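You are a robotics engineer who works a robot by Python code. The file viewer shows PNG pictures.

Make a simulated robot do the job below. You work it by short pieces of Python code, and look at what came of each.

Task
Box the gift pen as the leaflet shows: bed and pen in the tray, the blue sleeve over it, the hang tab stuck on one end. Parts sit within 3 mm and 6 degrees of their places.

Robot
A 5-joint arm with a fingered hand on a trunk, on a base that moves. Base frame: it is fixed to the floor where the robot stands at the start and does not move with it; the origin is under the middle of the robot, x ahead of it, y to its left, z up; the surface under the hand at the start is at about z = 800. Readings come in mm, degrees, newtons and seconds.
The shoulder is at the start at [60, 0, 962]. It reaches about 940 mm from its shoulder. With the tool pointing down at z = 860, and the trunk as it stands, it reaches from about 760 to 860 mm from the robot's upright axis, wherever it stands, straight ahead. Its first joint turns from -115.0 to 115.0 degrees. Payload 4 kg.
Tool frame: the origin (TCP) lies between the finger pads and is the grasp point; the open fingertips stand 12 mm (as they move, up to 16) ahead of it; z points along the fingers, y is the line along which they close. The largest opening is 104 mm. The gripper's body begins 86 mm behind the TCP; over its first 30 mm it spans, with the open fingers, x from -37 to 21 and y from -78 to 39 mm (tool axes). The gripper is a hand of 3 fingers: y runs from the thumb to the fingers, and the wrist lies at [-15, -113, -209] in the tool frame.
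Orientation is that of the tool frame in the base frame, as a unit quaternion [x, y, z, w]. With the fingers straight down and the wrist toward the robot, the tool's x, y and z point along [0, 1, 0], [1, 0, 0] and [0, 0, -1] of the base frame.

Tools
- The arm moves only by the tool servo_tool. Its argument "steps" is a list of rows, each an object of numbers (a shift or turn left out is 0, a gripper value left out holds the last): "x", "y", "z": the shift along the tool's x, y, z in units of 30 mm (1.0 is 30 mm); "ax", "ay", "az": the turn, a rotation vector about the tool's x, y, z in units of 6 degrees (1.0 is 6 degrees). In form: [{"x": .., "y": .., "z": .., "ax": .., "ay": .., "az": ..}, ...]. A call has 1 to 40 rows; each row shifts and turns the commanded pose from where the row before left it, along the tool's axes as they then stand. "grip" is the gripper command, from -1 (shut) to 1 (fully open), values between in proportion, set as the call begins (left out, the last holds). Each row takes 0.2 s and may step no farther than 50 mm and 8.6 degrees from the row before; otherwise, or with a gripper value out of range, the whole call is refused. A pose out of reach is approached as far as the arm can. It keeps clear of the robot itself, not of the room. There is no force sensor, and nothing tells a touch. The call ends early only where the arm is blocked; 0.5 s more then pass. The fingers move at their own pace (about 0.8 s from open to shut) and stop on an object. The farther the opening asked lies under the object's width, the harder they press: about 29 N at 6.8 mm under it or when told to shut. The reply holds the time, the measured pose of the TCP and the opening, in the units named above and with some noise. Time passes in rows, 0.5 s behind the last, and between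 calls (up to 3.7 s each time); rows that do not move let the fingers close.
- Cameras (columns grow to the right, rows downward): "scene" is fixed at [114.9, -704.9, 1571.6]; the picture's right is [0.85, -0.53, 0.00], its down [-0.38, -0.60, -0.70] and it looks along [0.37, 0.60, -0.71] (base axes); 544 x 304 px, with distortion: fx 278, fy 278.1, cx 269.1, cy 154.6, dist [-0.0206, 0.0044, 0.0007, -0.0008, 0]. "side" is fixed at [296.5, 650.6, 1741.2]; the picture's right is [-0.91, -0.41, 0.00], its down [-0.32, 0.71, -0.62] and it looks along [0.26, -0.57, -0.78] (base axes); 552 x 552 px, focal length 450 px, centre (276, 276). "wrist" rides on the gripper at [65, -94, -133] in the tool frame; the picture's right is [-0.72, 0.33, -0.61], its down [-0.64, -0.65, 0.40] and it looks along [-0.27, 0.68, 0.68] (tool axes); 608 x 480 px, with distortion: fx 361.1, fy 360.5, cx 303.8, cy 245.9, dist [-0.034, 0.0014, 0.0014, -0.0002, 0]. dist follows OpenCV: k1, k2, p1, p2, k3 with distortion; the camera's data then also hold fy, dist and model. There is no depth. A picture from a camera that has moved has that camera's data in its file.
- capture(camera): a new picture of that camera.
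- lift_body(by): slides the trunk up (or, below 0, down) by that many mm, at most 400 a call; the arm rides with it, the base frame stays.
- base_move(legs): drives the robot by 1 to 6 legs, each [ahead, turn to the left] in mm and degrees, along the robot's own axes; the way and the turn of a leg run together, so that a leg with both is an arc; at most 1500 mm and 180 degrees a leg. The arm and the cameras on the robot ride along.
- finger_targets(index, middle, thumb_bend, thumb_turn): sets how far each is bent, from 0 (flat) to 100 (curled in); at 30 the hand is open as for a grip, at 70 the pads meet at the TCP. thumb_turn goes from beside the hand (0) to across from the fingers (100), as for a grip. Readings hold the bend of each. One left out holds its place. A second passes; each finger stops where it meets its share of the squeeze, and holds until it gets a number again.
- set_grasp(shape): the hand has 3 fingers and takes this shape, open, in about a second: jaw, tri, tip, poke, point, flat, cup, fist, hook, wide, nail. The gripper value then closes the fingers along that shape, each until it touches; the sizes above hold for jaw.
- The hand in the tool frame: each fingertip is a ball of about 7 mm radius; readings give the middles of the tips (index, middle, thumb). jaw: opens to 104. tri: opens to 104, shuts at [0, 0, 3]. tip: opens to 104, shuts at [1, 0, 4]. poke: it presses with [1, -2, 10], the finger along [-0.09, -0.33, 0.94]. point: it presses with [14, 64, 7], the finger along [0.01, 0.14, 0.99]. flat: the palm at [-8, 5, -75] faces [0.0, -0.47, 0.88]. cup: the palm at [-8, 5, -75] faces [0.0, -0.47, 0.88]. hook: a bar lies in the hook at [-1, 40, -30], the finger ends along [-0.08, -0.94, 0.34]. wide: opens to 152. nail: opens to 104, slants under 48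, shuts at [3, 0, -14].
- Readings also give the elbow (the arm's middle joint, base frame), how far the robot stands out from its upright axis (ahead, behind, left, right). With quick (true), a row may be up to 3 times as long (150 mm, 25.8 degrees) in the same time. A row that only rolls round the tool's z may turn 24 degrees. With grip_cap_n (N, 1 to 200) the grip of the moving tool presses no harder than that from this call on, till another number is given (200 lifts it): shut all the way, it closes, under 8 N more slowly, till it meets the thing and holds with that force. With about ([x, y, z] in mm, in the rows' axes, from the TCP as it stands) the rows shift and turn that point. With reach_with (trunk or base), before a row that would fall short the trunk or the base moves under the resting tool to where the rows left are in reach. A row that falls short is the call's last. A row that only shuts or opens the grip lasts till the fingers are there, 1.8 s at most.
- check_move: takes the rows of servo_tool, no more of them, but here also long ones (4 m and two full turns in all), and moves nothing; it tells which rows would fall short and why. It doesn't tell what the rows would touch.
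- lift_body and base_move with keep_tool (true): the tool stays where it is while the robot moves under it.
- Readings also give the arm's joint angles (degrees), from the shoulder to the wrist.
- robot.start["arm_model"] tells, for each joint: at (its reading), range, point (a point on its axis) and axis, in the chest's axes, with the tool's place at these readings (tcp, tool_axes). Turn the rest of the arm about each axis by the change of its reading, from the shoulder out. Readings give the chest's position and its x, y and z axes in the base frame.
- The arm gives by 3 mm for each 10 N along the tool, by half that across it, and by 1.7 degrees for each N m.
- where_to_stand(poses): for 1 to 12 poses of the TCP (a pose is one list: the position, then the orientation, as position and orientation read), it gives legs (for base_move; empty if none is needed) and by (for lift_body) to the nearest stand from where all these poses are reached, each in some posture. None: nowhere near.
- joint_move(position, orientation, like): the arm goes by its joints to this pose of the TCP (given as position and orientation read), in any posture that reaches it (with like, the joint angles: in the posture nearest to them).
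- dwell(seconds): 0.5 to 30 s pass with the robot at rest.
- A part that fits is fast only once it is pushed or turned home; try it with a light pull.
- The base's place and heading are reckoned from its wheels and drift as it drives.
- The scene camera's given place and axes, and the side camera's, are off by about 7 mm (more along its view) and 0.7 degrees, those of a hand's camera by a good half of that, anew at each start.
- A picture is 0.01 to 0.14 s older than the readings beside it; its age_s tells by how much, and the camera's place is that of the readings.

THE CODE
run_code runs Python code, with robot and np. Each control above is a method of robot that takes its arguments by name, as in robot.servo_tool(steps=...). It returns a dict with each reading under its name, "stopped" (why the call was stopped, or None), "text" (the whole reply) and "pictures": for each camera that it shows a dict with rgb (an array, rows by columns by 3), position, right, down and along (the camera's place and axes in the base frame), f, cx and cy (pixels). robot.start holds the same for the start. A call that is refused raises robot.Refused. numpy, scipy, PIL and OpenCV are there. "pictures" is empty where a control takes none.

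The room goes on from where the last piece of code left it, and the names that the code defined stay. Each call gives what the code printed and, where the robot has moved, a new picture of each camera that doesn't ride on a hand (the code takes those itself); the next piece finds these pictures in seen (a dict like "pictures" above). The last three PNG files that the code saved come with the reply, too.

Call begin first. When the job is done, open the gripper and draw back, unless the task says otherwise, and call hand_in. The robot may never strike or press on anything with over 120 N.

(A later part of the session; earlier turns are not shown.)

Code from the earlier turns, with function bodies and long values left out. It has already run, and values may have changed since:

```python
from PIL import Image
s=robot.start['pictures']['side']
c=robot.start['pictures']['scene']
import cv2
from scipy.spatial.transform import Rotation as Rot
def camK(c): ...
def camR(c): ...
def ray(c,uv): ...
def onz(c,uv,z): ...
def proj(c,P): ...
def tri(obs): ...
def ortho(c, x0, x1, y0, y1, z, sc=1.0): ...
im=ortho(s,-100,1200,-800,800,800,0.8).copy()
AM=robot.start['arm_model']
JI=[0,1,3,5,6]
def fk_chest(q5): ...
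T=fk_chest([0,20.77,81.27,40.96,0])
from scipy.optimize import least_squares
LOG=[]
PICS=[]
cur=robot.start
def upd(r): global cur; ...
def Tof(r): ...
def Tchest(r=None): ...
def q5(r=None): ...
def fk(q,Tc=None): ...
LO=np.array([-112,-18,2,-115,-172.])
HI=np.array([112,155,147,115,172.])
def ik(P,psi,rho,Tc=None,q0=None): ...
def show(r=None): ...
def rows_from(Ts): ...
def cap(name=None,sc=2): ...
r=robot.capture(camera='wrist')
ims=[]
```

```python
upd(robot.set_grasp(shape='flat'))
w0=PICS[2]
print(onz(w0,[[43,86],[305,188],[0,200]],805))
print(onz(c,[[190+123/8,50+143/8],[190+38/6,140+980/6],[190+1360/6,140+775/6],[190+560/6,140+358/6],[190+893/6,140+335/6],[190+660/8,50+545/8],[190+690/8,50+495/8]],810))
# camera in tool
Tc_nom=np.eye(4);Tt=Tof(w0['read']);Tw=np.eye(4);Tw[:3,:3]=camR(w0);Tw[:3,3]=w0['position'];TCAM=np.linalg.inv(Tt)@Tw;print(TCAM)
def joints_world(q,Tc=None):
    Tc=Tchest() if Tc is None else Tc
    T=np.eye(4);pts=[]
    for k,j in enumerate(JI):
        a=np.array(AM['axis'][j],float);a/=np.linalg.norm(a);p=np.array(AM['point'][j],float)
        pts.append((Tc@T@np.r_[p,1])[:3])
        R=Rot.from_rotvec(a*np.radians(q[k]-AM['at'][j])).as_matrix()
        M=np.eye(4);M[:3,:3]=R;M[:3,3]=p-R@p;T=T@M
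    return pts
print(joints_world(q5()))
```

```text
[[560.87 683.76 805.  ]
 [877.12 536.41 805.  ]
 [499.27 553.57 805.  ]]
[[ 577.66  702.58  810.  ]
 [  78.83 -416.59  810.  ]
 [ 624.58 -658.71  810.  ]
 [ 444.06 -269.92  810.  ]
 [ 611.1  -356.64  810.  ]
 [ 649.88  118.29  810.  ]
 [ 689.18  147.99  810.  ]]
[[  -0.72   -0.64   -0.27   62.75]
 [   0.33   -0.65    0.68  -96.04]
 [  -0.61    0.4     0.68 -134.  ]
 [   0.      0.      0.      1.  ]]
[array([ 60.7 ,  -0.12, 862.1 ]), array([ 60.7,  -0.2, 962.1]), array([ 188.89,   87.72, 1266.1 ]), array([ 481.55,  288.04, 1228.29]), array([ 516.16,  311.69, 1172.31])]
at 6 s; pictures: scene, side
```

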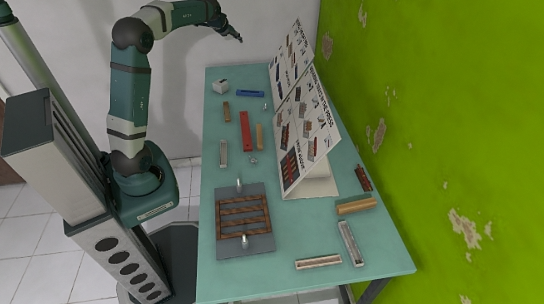

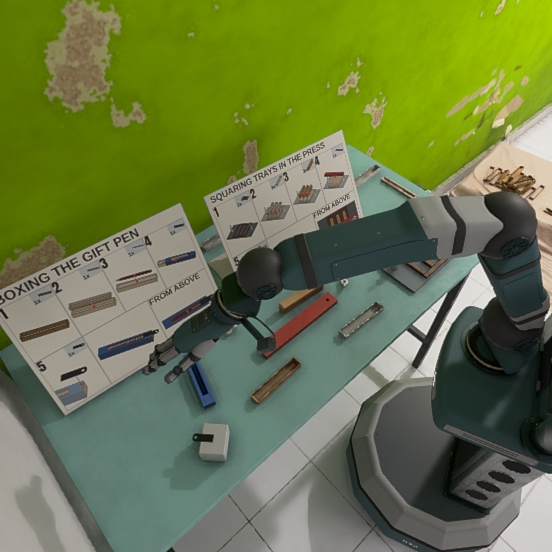

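```python
from scipy.spatial import cKDTree
EU=np.array([0.402,0.916,0]);EU/=np.linalg.norm(EU);EV=np.array([EU[1],-EU[0],0]);EZ=np.array([0,0,1.])
def W(u,v,z): return u*EU+v*EV+z*EZ
def UV(P): P=np.array(P,float); return np.stack([P[...,:2]@EU[:2],P[...,:2]@EV[:2]]+([P[...,2]] if P.shape[-1]>2 else []),-1)
def quad(a,b,d,st=10):
    a,b,d=map(lambda x:np.array(x,float),(a,b,d))
    n=max(2,int(np.linalg.norm(b-a)/st)+1);m=max(2,int(np.linalg.norm(d-a)/st)+1)
    return np.array([a+(b-a)*i+(d-a)*j for i in np.linspace(0,1,n) for j in np.linspace(0,1,m)])
OBS=dict(
 l2=quad(W(-78,515,810),W(340,545,810),W(-86,655,1080)),
 l1=quad(W(385,560,810),W(812,585,810),W(378,700,1082)),
 wallb=quad(W(-900,855,700),W(900,855,700),W(-900,855,1600),20),
 walll=quad(W(870,-300,700),W(870,860,700),W(870,-300,1600),20),
 press=quad(W(-250,280,890),W(20,280,890),W(-250,460,890)))
KD={k:cKDTree(v) for k,v in OBS.items()}
HAND=[((-15,-113,-209),62),((-15,-80,-165),50),((-10,-50,-130),45),((-5,-20,-100),42),((0,10,-75),35),((65,-94,-133),32),((35,-85,-150),20)]
FING={'flat':[((0,45,-55),25),((0,70,-35),22),((0,95,-15),22),((35,30,-60),22),((41,56,-47),14)],
      'jaw':[((0,40,-55),25),((0,55,-25),22),((0,59,0),18),((0,-40,-55),24),((0,-55,-20),14),((0,-60,2),10)]}
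def spheres(q,Tc=None,shape='flat'):
    T=fk(q,Tc);J=joints_world(q,Tc)
    S=[(T[:3,:3]@np.array(p,float)+T[:3,3],r) for p,r in HAND+FING[shape]]
    for t in np.linspace(0,1,8): S.append((J[2]+(J[3]-J[2])*t,62)); S.append((J[1]+(J[2]-J[1])*t,70))
    return np.array([x[0] for x in S]),np.array([x[1] for x in S])
def clear(q,Tc=None,shape='flat',ztab=870):
    C,Rr=spheres(q,Tc,shape);out={}
    for k,t in KD.items(): out[k]=float((t.query(C)[0]-Rr).min())
    U=UV(C);m=(U[:,1]>240-Rr)&(U[:,0]>-352-Rr)
    out['table']=float((C[m,2]-Rr[m]).min()-ztab) if m.any() else 999
    return out
def camof(T):
    M=T@TCAM;return dict(position=M[:3,3],right=M[:3,0],down=M[:3,1],along=M[:3,2],f=361.1,fy=360.5,cx=303.8,cy=245.9,dist=np.array([-0.034,0.0014,0.0014,-0.0002,0]))
def plan_view(tgt,campos,px=(180,260),Tc=None,shape='flat',margin=25,ztab=870,starts=None,wroll=0.05):
    tgt=np.array(tgt,float);campos=np.array(campos,float)
    dv=np.array([(px[0]-303.8)/361,(px[1]-245.9)/361,1]);dv/=np.linalg.norm(dv)
    def f(q):
        M=fk(q,Tc)@TCAM;d=tgt-M[:3,3];d/=np.linalg.norm(d)
        cl=clear(q,Tc,shape,ztab)
        return np.r_[(M[:3,3]-campos)*0.2,(M[:3,:3]@dv-d)*150,[3*min(0,x-margin) for x in cl.values()],wroll*q[4]]
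    best=None;Pc=np.linalg.inv(Tchest() if Tc is None else Tc)@np.r_[tgt,1];a=np.clip(-np.degrees(np.arctan2(Pc[1],Pc[0]-60)),-105,105)
    for q0 in starts or [[a,30,80,40,r] for r in(-90,0,90)]:
        o=least_squares(f,np.array(q0,float),bounds=(LO+3,HI-3),diff_step=None,max_nfev=60)
        if best is None or o.cost<best.cost: best=o
    q=best.x;cm=camof(fk(q,Tc))
    print('q',q,'cost %.0f'%best.cost,'cam',cm['position'],'px',proj(cm,tgt)[0],{k:round(v) for k,v in clear(q,Tc,shape,ztab).items()})
    return q
def path_clear(qa,qb,shape='flat',ztab=870,Tc=None):
    o=[clear(qa+(qb-qa)*t,Tc,shape,ztab) for t in np.linspace(0,1,15)]
    return {k:round(min(x[k] for x in o)) for k in o[0]}
nL=np.array([-0.885,0.33,0])*0.89+EZ*0.46
tg=W(600,640,945)
qv=plan_view(tg,tg+nL*330,px=(190,270))
print(path_clear(q5(),qv))
```

```text
q [-19.49  31.37  71.71  18.07 -18.18] cost 390 cam [ 600.06  258.79 1105.76] px [200.49 285.28] {'l2': 174, 'l1': 46, 'wallb': 197, 'walll': 238, 'press': 162, 'table': 188}
{'l2': 174, 'l1': 46, 'wallb': 197, 'walll': 204, 'press': 162, 'table': 142}
at 6 s; pictures: none, as the robot has not moved
```

```python
def goq(qb,mm=25,deg=5,**kw):
    qa=q5();A=Tof(cur);B=fk(qb)
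    ts=np.linspace(0,1,21);Ts=[fk(qa+(qb-qa)*t) for t in ts]
    L=sum(np.linalg.norm(b[:3,3]-a[:3,3]) for a,b in zip(Ts[:-1],Ts[1:]))
    An=sum(np.degrees(Rot.from_matrix(a[:3,:3].T@b[:3,:3]).magnitude()) for a,b in zip(Ts[:-1],Ts[1:]))
    n=max(1,int(np.ceil(max(L/mm,An/deg))))
    Ts=[A]+[fk(qa+(qb-qa)*t) for t in np.linspace(0,1,n+1)[1:]]
    rows=rows_from(Ts)
    for i in range(0,len(rows),40):
        r=upd(robot.servo_tool(steps=rows[i:i+40],**kw))
        if r['stopped']: print(r['text']);break
    return r
r=goq(qv);print(r['text']);show();print(fk(qv)[:3,3],fk(q5())[:3,3])
p=cap('w.png')
Tw=np.eye(4);Tw[:3,:3]=camR(p);Tw[:3,3]=p['position'];print(np.linalg.inv(Tof(cur))@Tw)
```

```text
t: 8.6
position: [760.9, 252.1, 1035.9]
orientation: [0.474, 0.852, 0.086, 0.205]
finger_gap: 96.3
shape: flat
bend: [0.0, 0.0, 70.0, 0.0]
fingertips: [[11.1, 95.4, -25.0], [-11.0, 105.9, -18.9], [41.1, 57.1, -47.0]]
joint angles: [-19.4, 31.2, 0.0, 71.8, 0.0, 17.9, -18.2]
elbow: [258.3, 69.5, 1230.7]
joints allow a turn about the tool's z of: [0.0, 0.0]
trunk travel left (down, up): [-475.0, 515.0]
robot x, y, heading: [0.6, 1.9, 0.1]
stands out: [850.0, 286.0, 331.0, 326.0]
chest position: [0.5, -0.1, 962.0]
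chest axes: [[1.0, 0.0, 0.0002], [0.0, 1.0, -0.0001], [-0.0002, 0.0001, 1.0]]
t 8.6 P [760.9, 252.1, 1035.9] q [-19.4  31.2  71.8  17.9 -18.2] psi 120.9 gap 96.3 base [0.6, 1.9, 0.1] chest [0.5, -0.1, 962.0]
[ 760.85  251.11 1034.26] [ 761.15  250.01 1036.13]
[[  -0.72   -0.64   -0.27   63.13]
 [   0.33   -0.65    0.69  -98.27]
 [  -0.61    0.41    0.68 -132.61]
 [   0.      0.      0.      1.  ]]
at 9 s; pictures: scene, side, w.png
```

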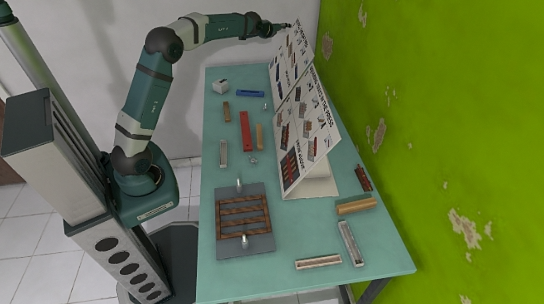

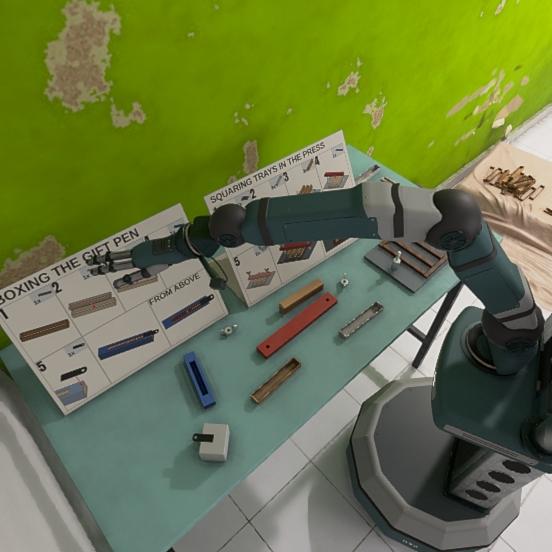

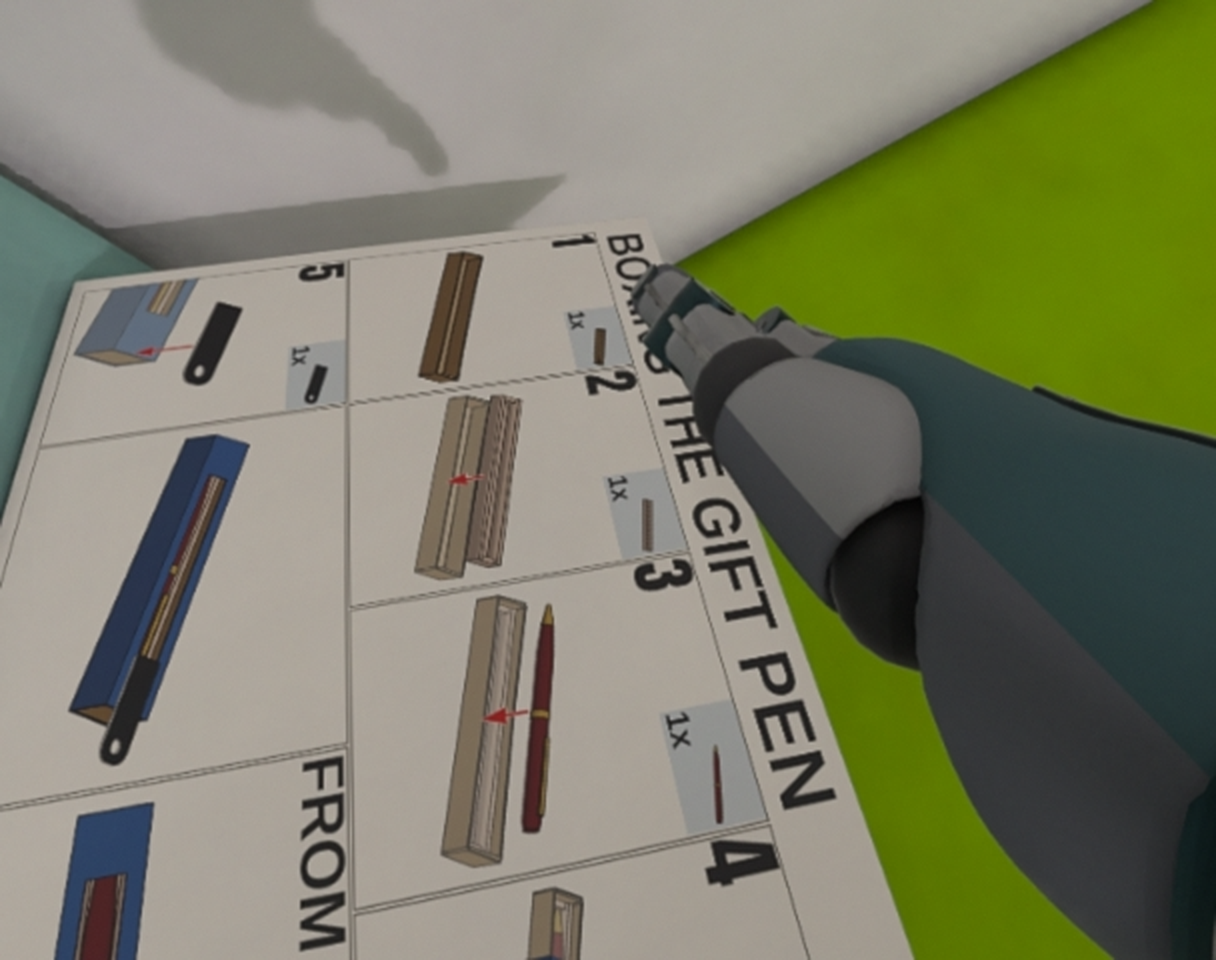

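```python
for i in range(4):
    upd(robot.dwell(seconds=0.5));p=cap();print(cur['position'],cur['orientation'],q5(),p['position'],p['along'],p['right'],cur['chest position'])
pl1=p
tg=W(480,620,920)
qv=plan_view(tg,tg+nL*260,px=(190,270),starts=[q5()])
print(path_clear(q5(),qv))
goq(qv);show();pl2=cap('w.png')
```

```text
[760.3, 250.7, 1034.1] [0.474, 0.852, 0.086, 0.205] [-19.4  31.3  71.8  17.8 -18.2] [ 601.   260.1 1104.1] [ 0.95  0.11 -0.3 ] [ 0.32 -0.4   0.86] [0.8, -0.1, 962.0]
[760.2, 250.8, 1034.2] [0.474, 0.852, 0.086, 0.205] [-19.4  31.3  71.8  17.8 -18.2] [ 600.9  260.1 1104.1] [ 0.95  0.11 -0.31] [ 0.32 -0.4   0.86] [0.7, -0.1, 962.0]
[760.2, 250.8, 1034.2] [0.474, 0.852, 0.086, 0.205] [-19.4  31.3  71.8  17.8 -18.2] [ 600.9  260.1 1104.1] [ 0.95  0.11 -0.31] [ 0.32 -0.4   0.86] [0.7, -0.1, 962.0]
[760.2, 250.8, 1034.2] [0.474, 0.852, 0.086, 0.205] [-19.4  31.3  71.8  17.8 -18.2] [ 600.9  260.1 1104.1] [ 0.95  0.11 -0.31] [ 0.32 -0.4   0.86] [0.7, -0.1, 962.0]
q [-14.21  22.04  93.54   4.46 -31.29] cost 174 cam [ 557.68  177.42 1049.71] px [193.53 281.15] {'l2': 110, 'l1': 25, 'wallb': 203, 'walll': 328, 'press': 166, 'table': 141}
{'l2': 110, 'l1': 25, 'wallb': 195, 'walll': 239, 'press': 162, 'table': 141}
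t 12.1 P [723.5, 163.1, 993.1] q [-14.3  22.   93.6   4.4 -31.3] psi 120.0 gap 96.3 base [0.6, 1.9, 0.1] chest [0.8, 0.0, 962.0]
at 12 s; pictures: scene, side, w.png
```

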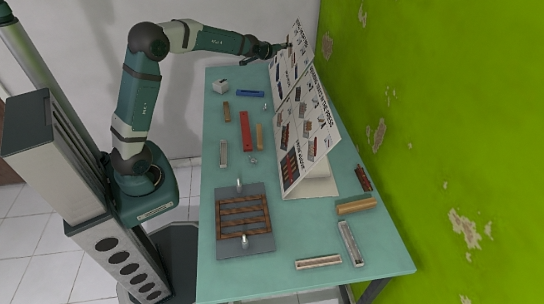

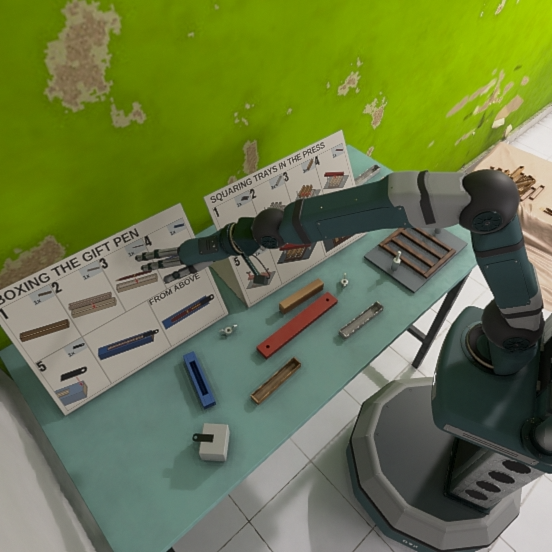

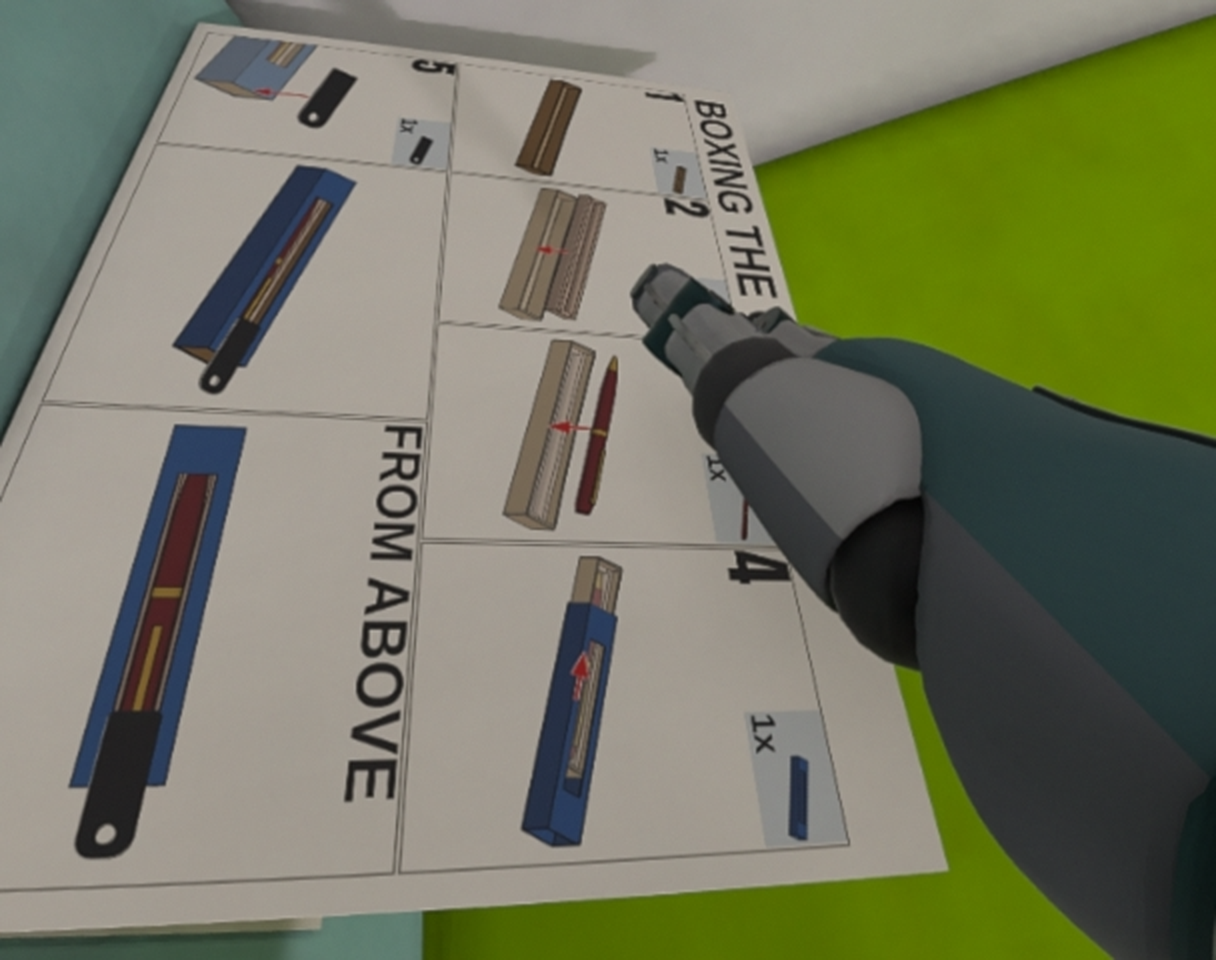

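```python
def und(p,uv):
    K,D=camK(p);return cv2.undistortPoints(np.array(uv,float).reshape(-1,1,2),K,D).reshape(-1,2)
h2=lambda a:(np.array(a,float)+.5)/2-.5
pairs=[((457,63),(348,260)),((207,31),(82,290)),((683,93),(596,233)),((445,173),(347,407)),((428,419),(348,746)),((43,403),None),((158,143),(41,447))]
PP=[]
for a,b in pairs:
    if b: 
        P,e=tri([(pl2,h2(a)),(pl1,h2(b))]);PP.append(P);print(P,UV(P),e)
PP=np.array(PP);c0=PP.mean(0);n=np.linalg.svd(PP-c0)[2][2];n*=np.sign(n[2]);print(n)
ex=np.cross(EZ,n);ex/=np.linalg.norm(ex);ey=np.cross(n,ex)
def planeview(p,o,ex,ey,xr,yr,sc):
    X,Y=np.meshgrid(np.arange(xr[0],xr[1],1/sc),np.arange(yr[1],yr[0],-1/sc))
    uv=proj(p,o+X.ravel()[:,None]*ex+Y.ravel()[:,None]*ey).reshape(X.shape+(2,)).astype(np.float32)
    return cv2.remap(p['rgb'],uv[...,0],uv[...,1],cv2.INTER_CUBIC)
Image.fromarray(planeview(pl2,c0,ex,ey,(-90,370),(-150,170),3)).save('l.png')
Image.fromarray(planeview(pl2,c0,ex,ey,(180,350),(-110,-20),8)).save('l2.png')
Image.fromarray(planeview(pl1,c0,ex,ey,(-70,230),(-140,110),4.5)).save('l3.png')
```

```text
[913.28 465.16 924.94] [792.97 649.36 924.94] [array([-0.4, -0.4]), array([0.5, 0.3])]
[854.7  497.24 812.03] [798.8  582.83 812.03] [array([-0.7, -0.8]), array([1. , 0.5])]
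[ 968.53  432.16 1038.79] [ 784.95  713.21 1038.79] [array([-0.2, -0.2]), array([0.3, 0.1])]
[867.91 376.67 922.28] [693.7  643.37 922.28] [array([-0.2, -0.2]), array([0.3, 0.1])]
[797.04 243.43 922.39] [543.21 632.02 922.39] [array([-1.3, -0.8]), array([1.6, 0.5])]
[811.27 409.45 809.73] [700.96 578.33 809.73] [array([-0.5, -0.5]), array([0.7, 0.3])]
[-0.77  0.39  0.5 ]
at 12 s; pictures: l.png, l2.png, l3.png
```

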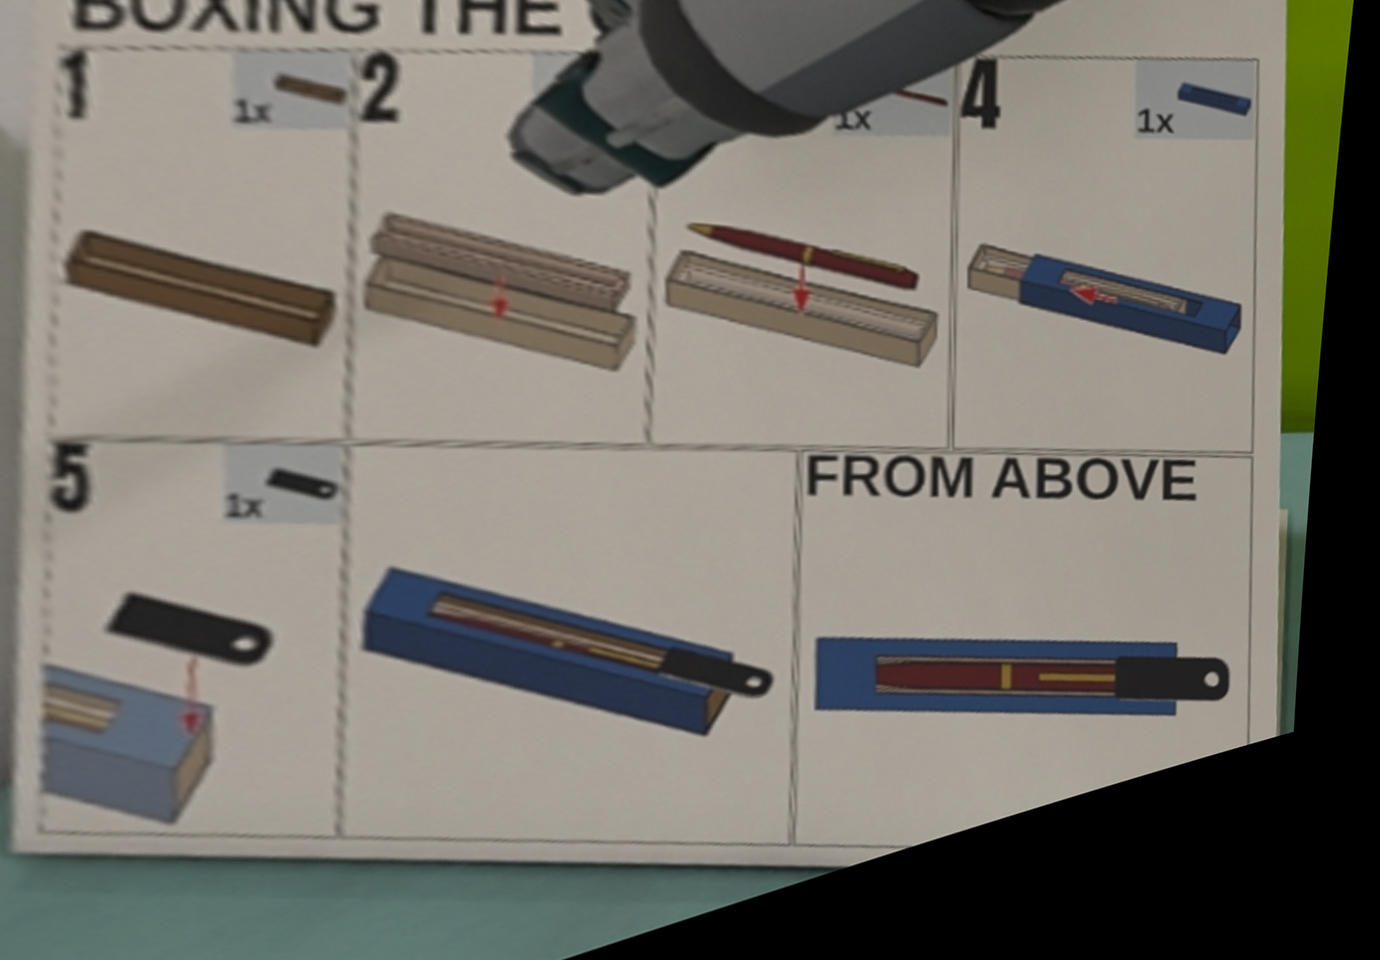

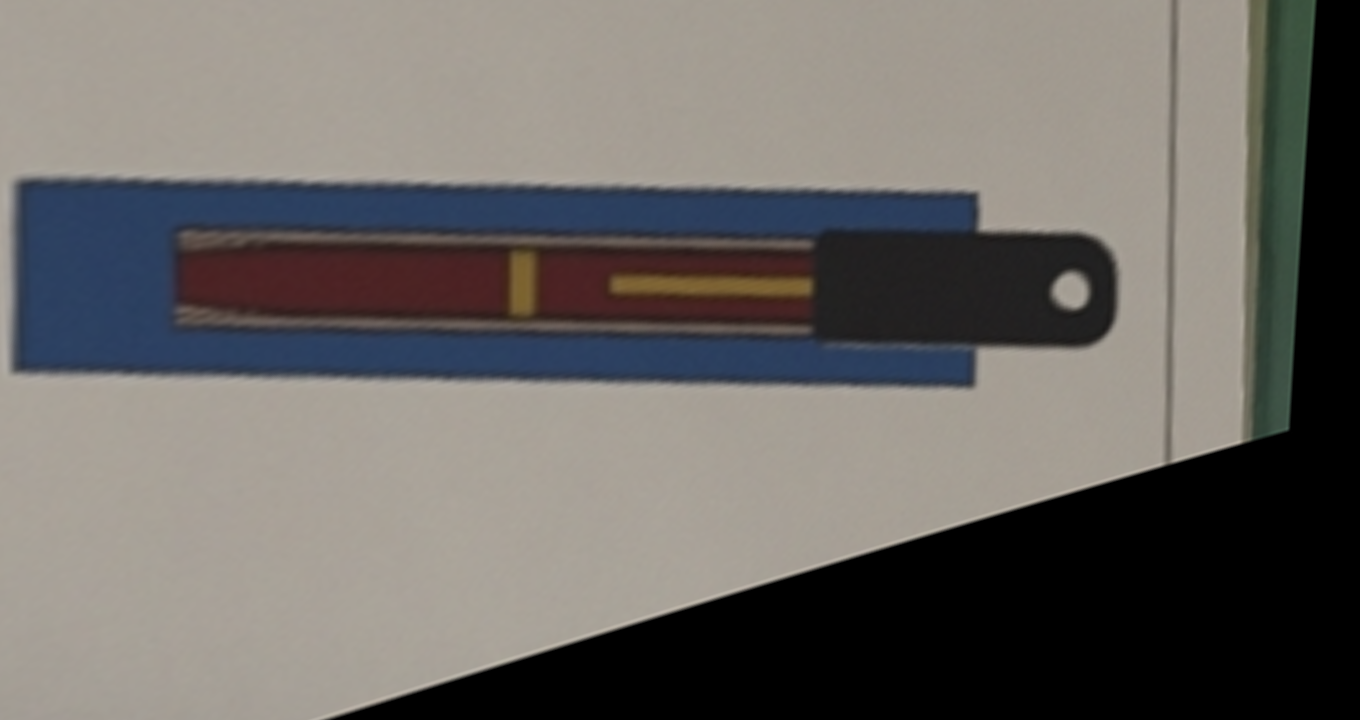

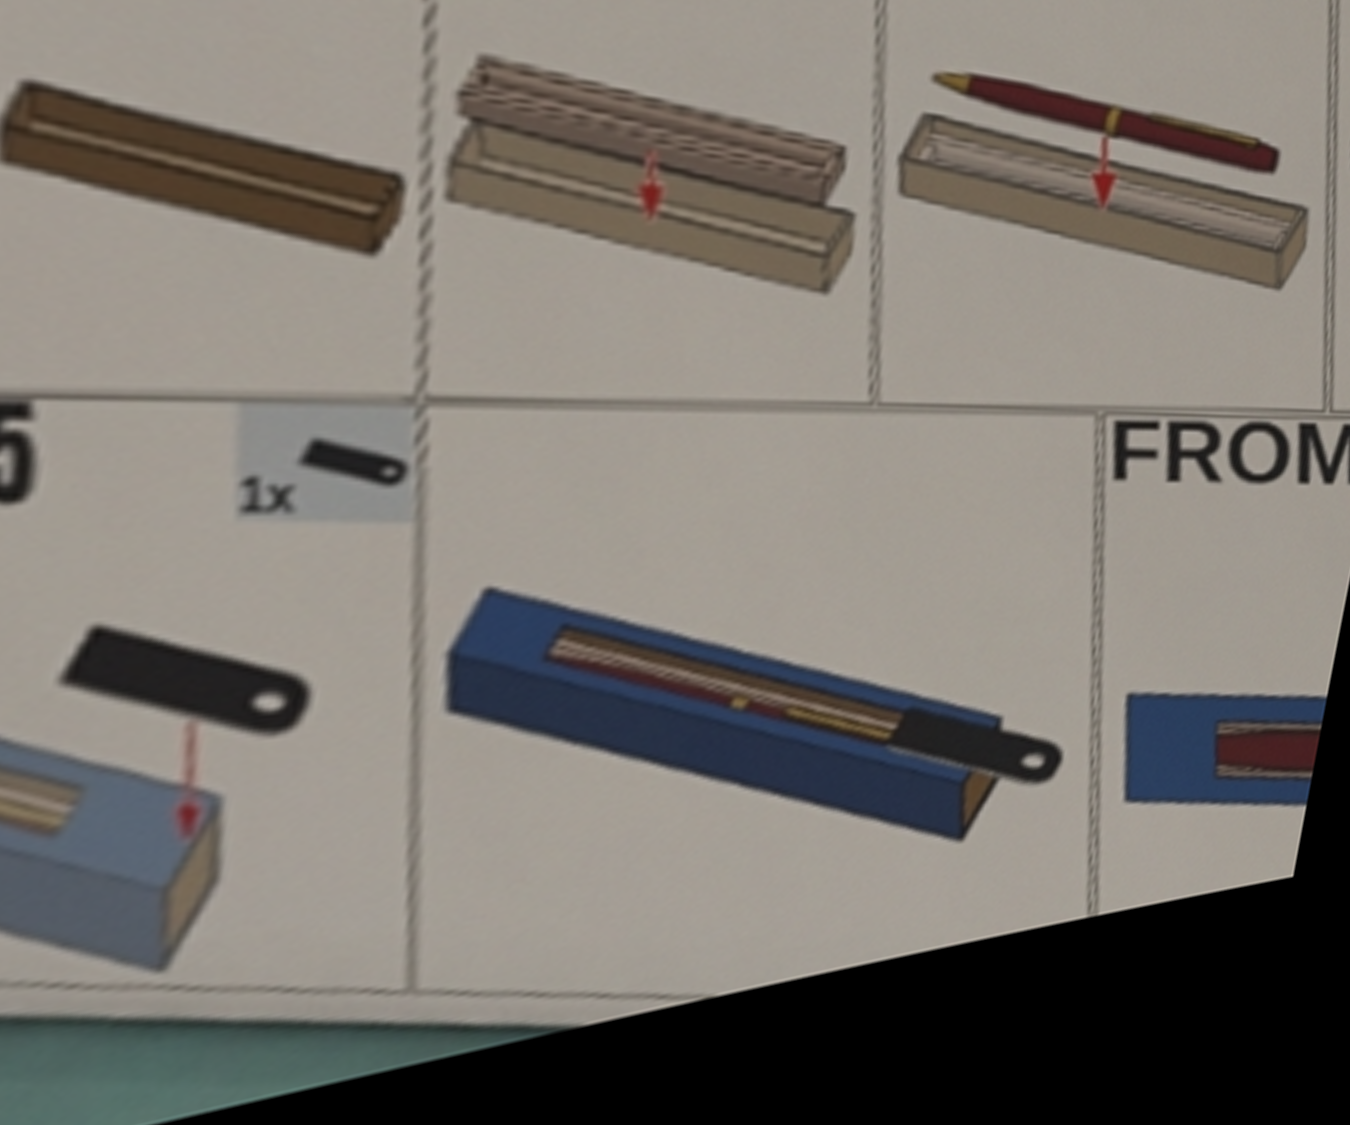

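```python
def snap(name=None,sc=2):
    upd(robot.dwell(seconds=0.6));return cap(name,sc)
OBS['l1']=quad(W(375,548,800),W(812,578,800),W(362,700,1082));KD['l1']=cKDTree(OBS['l1'])
q1,ok=ik([600,200,1040],135,-20);print(q1,ok,path_clear(q5(),q1));goq(q1)
V={}
tg=np.array([480,245,815.])
qv=plan_view(tg,tg+[-60,-20,230],px=(180,300),starts=[[-25,20,100,50,0]],ztab=850)
print(path_clear(q5(),qv,ztab=850))
```

```text
[-20.15   8.    97.6   29.4  -20.  ] True {'l2': 110, 'l1': 26, 'wallb': 204, 'walll': 326, 'press': 166, 'table': 141}
q [-21.99   6.35 119.13  26.34  16.19] cost 4 cam [ 410.78  231.04 1053.63] px [178.7  300.35] {'l2': 131, 'l1': 114, 'wallb': 384, 'walll': 415, 'press': 165, 'table': 25}
{'l2': 131, 'l1': 114, 'wallb': 319, 'walll': 343, 'press': 165, 'table': 25}
at 14 s; pictures: scene, side
```

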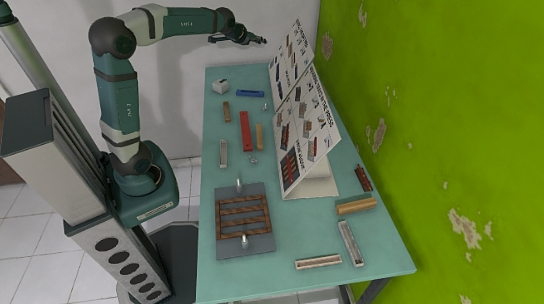

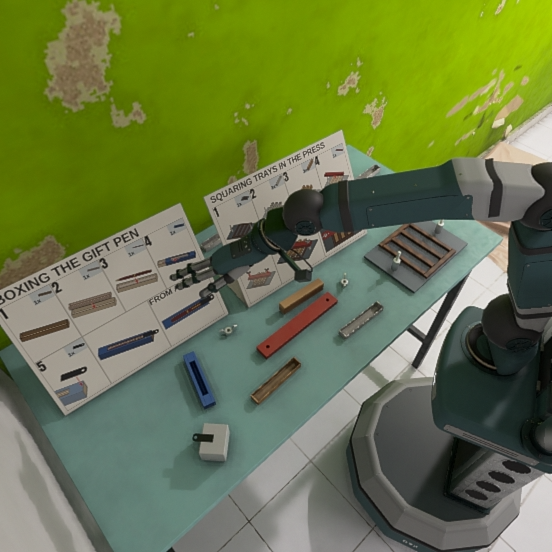

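```python
def view(key,tg,off,px=(180,300),starts=None,save=None,ztab=870,minc=10,**kw):
    tg=np.array(tg,float)
    qv=plan_view(tg,tg+np.array(off,float),px=px,starts=starts,ztab=ztab,**kw)
    pc=path_clear(q5(),qv,ztab=ztab)
    if min(pc.values())<minc: print('not clear',pc);return
    goq(qv);V[key]=snap(save);return V[key]
view('a',[480,245,815],[-60,-20,250],starts=[qv],save='a.png')
view('b',[560,380,830],[-90,-60,240],starts=[q5()],save='b.png')
view('c',[560,380,830],[-170,-100,200],px=(200,300),starts=[[-35,10,110,10,-30]],save='c.png')
```

```text
q [-22.1    4.53 117.11  31.28  16.18] cost 6 cam [ 409.5   231.43 1076.52] px [178.33 300.54] {'l2': 141, 'l1': 127, 'wallb': 388, 'walll': 416, 'press': 165, 'table': 25}
q [-29.36  17.27 105.59  20.8   36.84] cost 2 cam [ 468.68  322.31 1070.04] px [180.06 299.77] {'l2': 213, 'l1': 115, 'wallb': 366, 'walll': 304, 'press': 166, 'table': 25}
q [-42.72  15.45 103.96  22.43 -73.11] cost 9 cam [ 382.73  287.15 1030.48] px [200.49 298.39] {'l2': 353, 'l1': 305, 'wallb': 553, 'walll': 228, 'press': 166, 'table': 25}
at 25 s; pictures: scene, side, a.png, b.png, c.png
```

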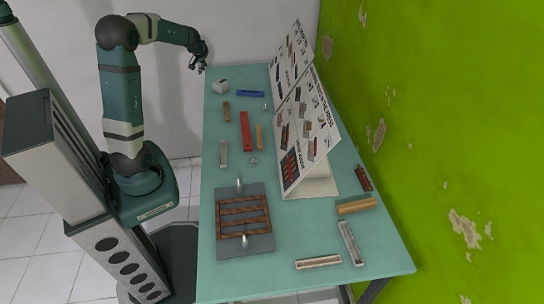

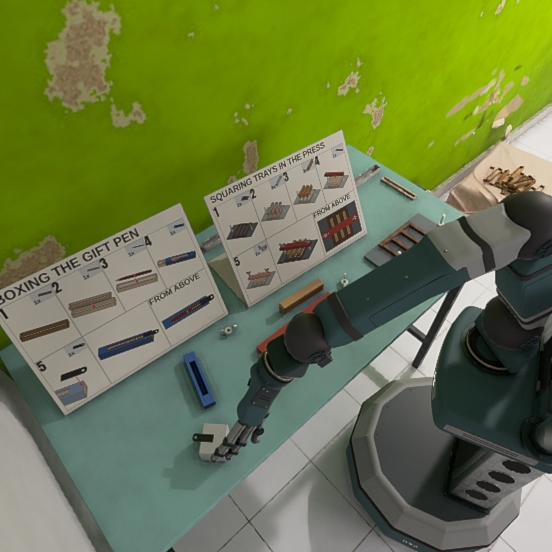

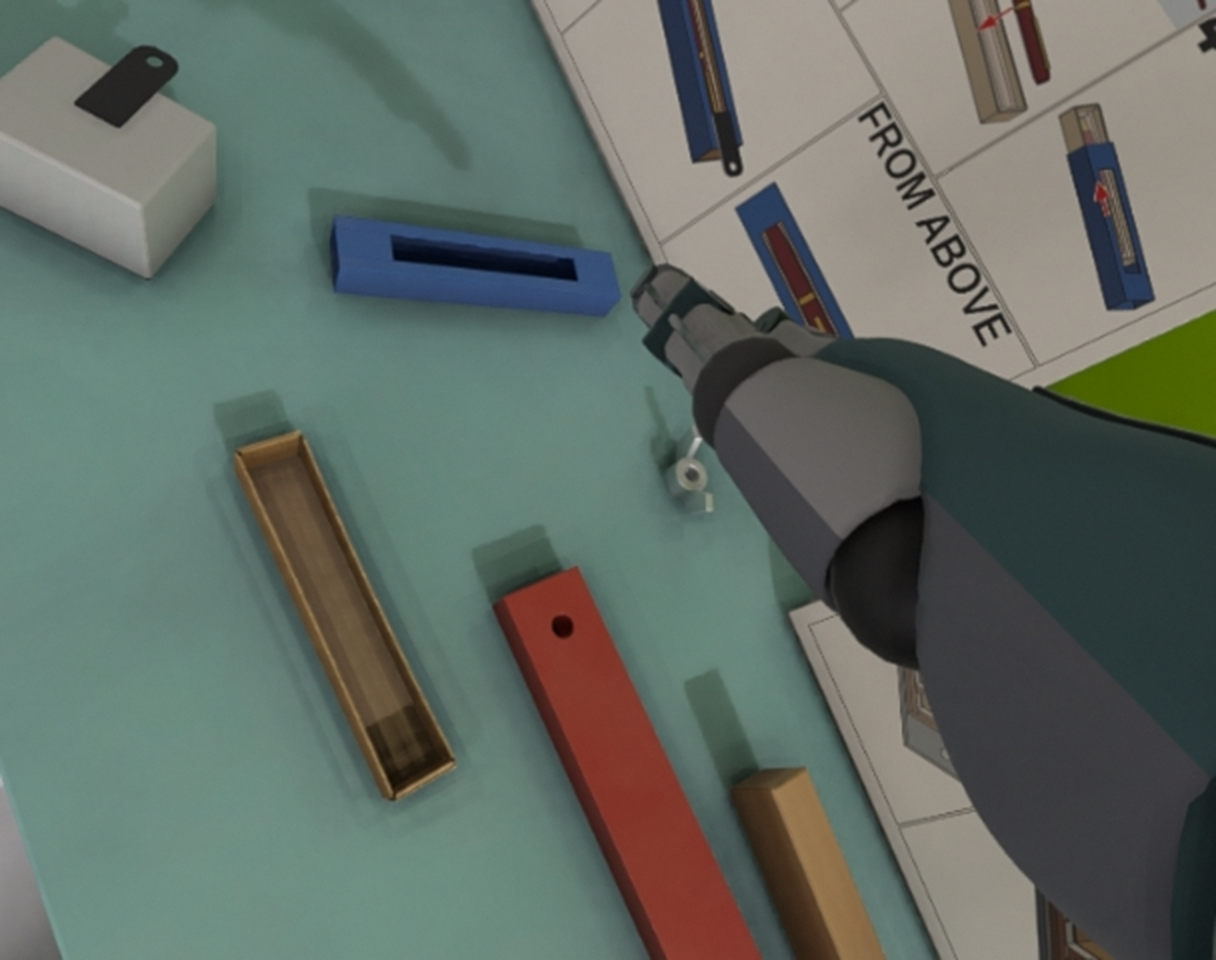

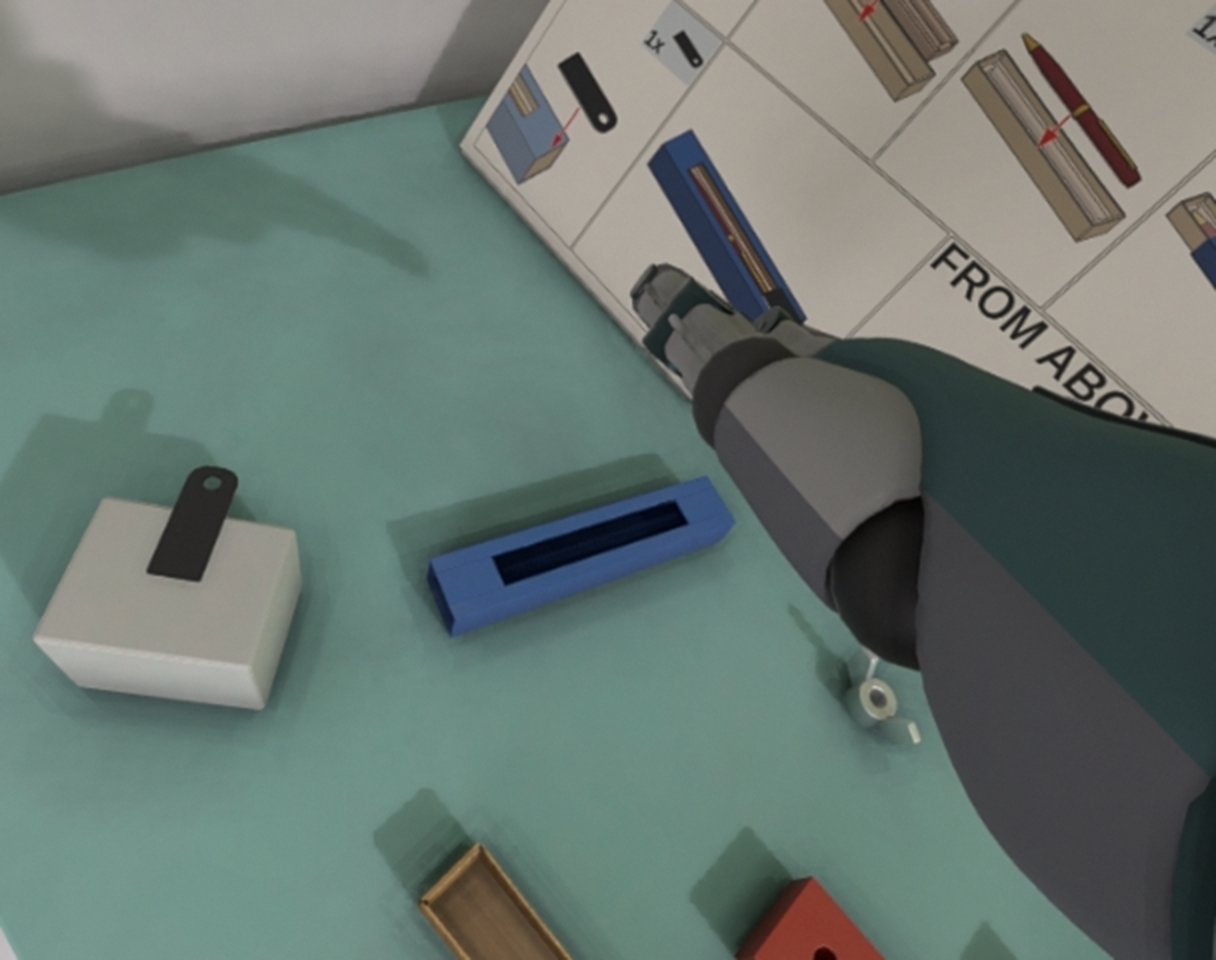

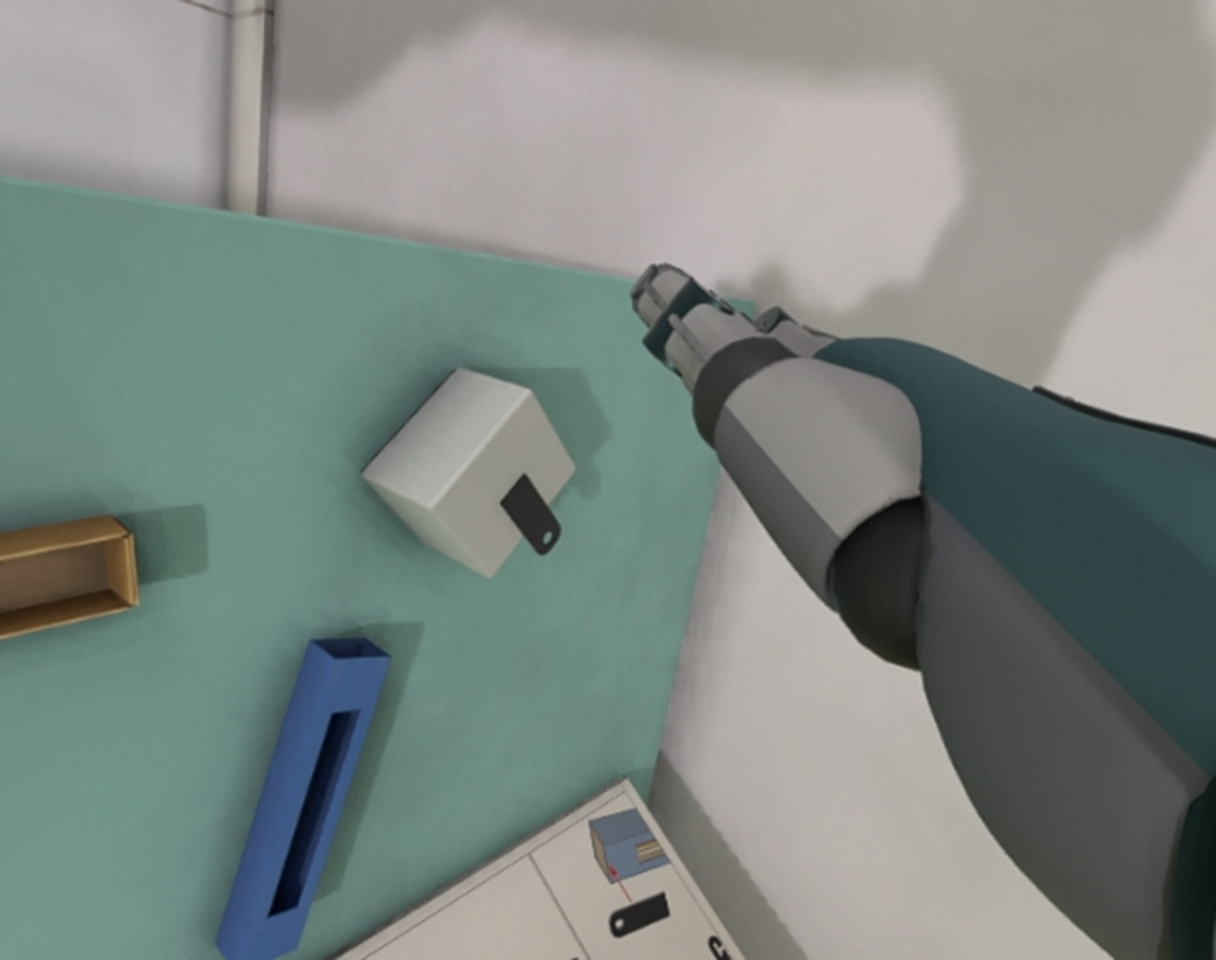

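```python
view('d',[560,330,820],[-100,-200,230],px=(220,280),starts=[[-25,10,110,10,-40]],save='a.png')
view('e',[560,330,820],[-60,120,260],px=(200,300),starts=[[-40,20,100,30,90]],save='b.png')
view('f',[550,330,820],[-60,0,380],px=(200,330),starts=[[-35,10,90,50,0]],save='c.png')
```

```text
q [ -37.99    0.15  114.69   37.31 -135.59] cost 192 cam [ 408.14  172.79 1108.9 ] px [229.81 275.22] {'l2': 300, 'l1': 297, 'wallb': 518, 'walll': 402, 'press': 166, 'table': 25}
q [-35.08  64.3   12.31  99.48 -26.81] cost 125 cam [ 520.02  389.98 1119.53] px [203.24 312.29] {'l2': 312, 'l1': 184, 'wallb': 396, 'walll': 194, 'press': 151, 'table': 25}
q [-28.8   18.38  79.49  58.2   27.77] cost 1 cam [ 489.52  330.89 1199.93] px [200.12 329.59] {'l2': 245, 'l1': 168, 'wallb': 368, 'walll': 299, 'press': 166, 'table': 133}
at 37 s; pictures: scene, side, a.png, b.png, c.png
```

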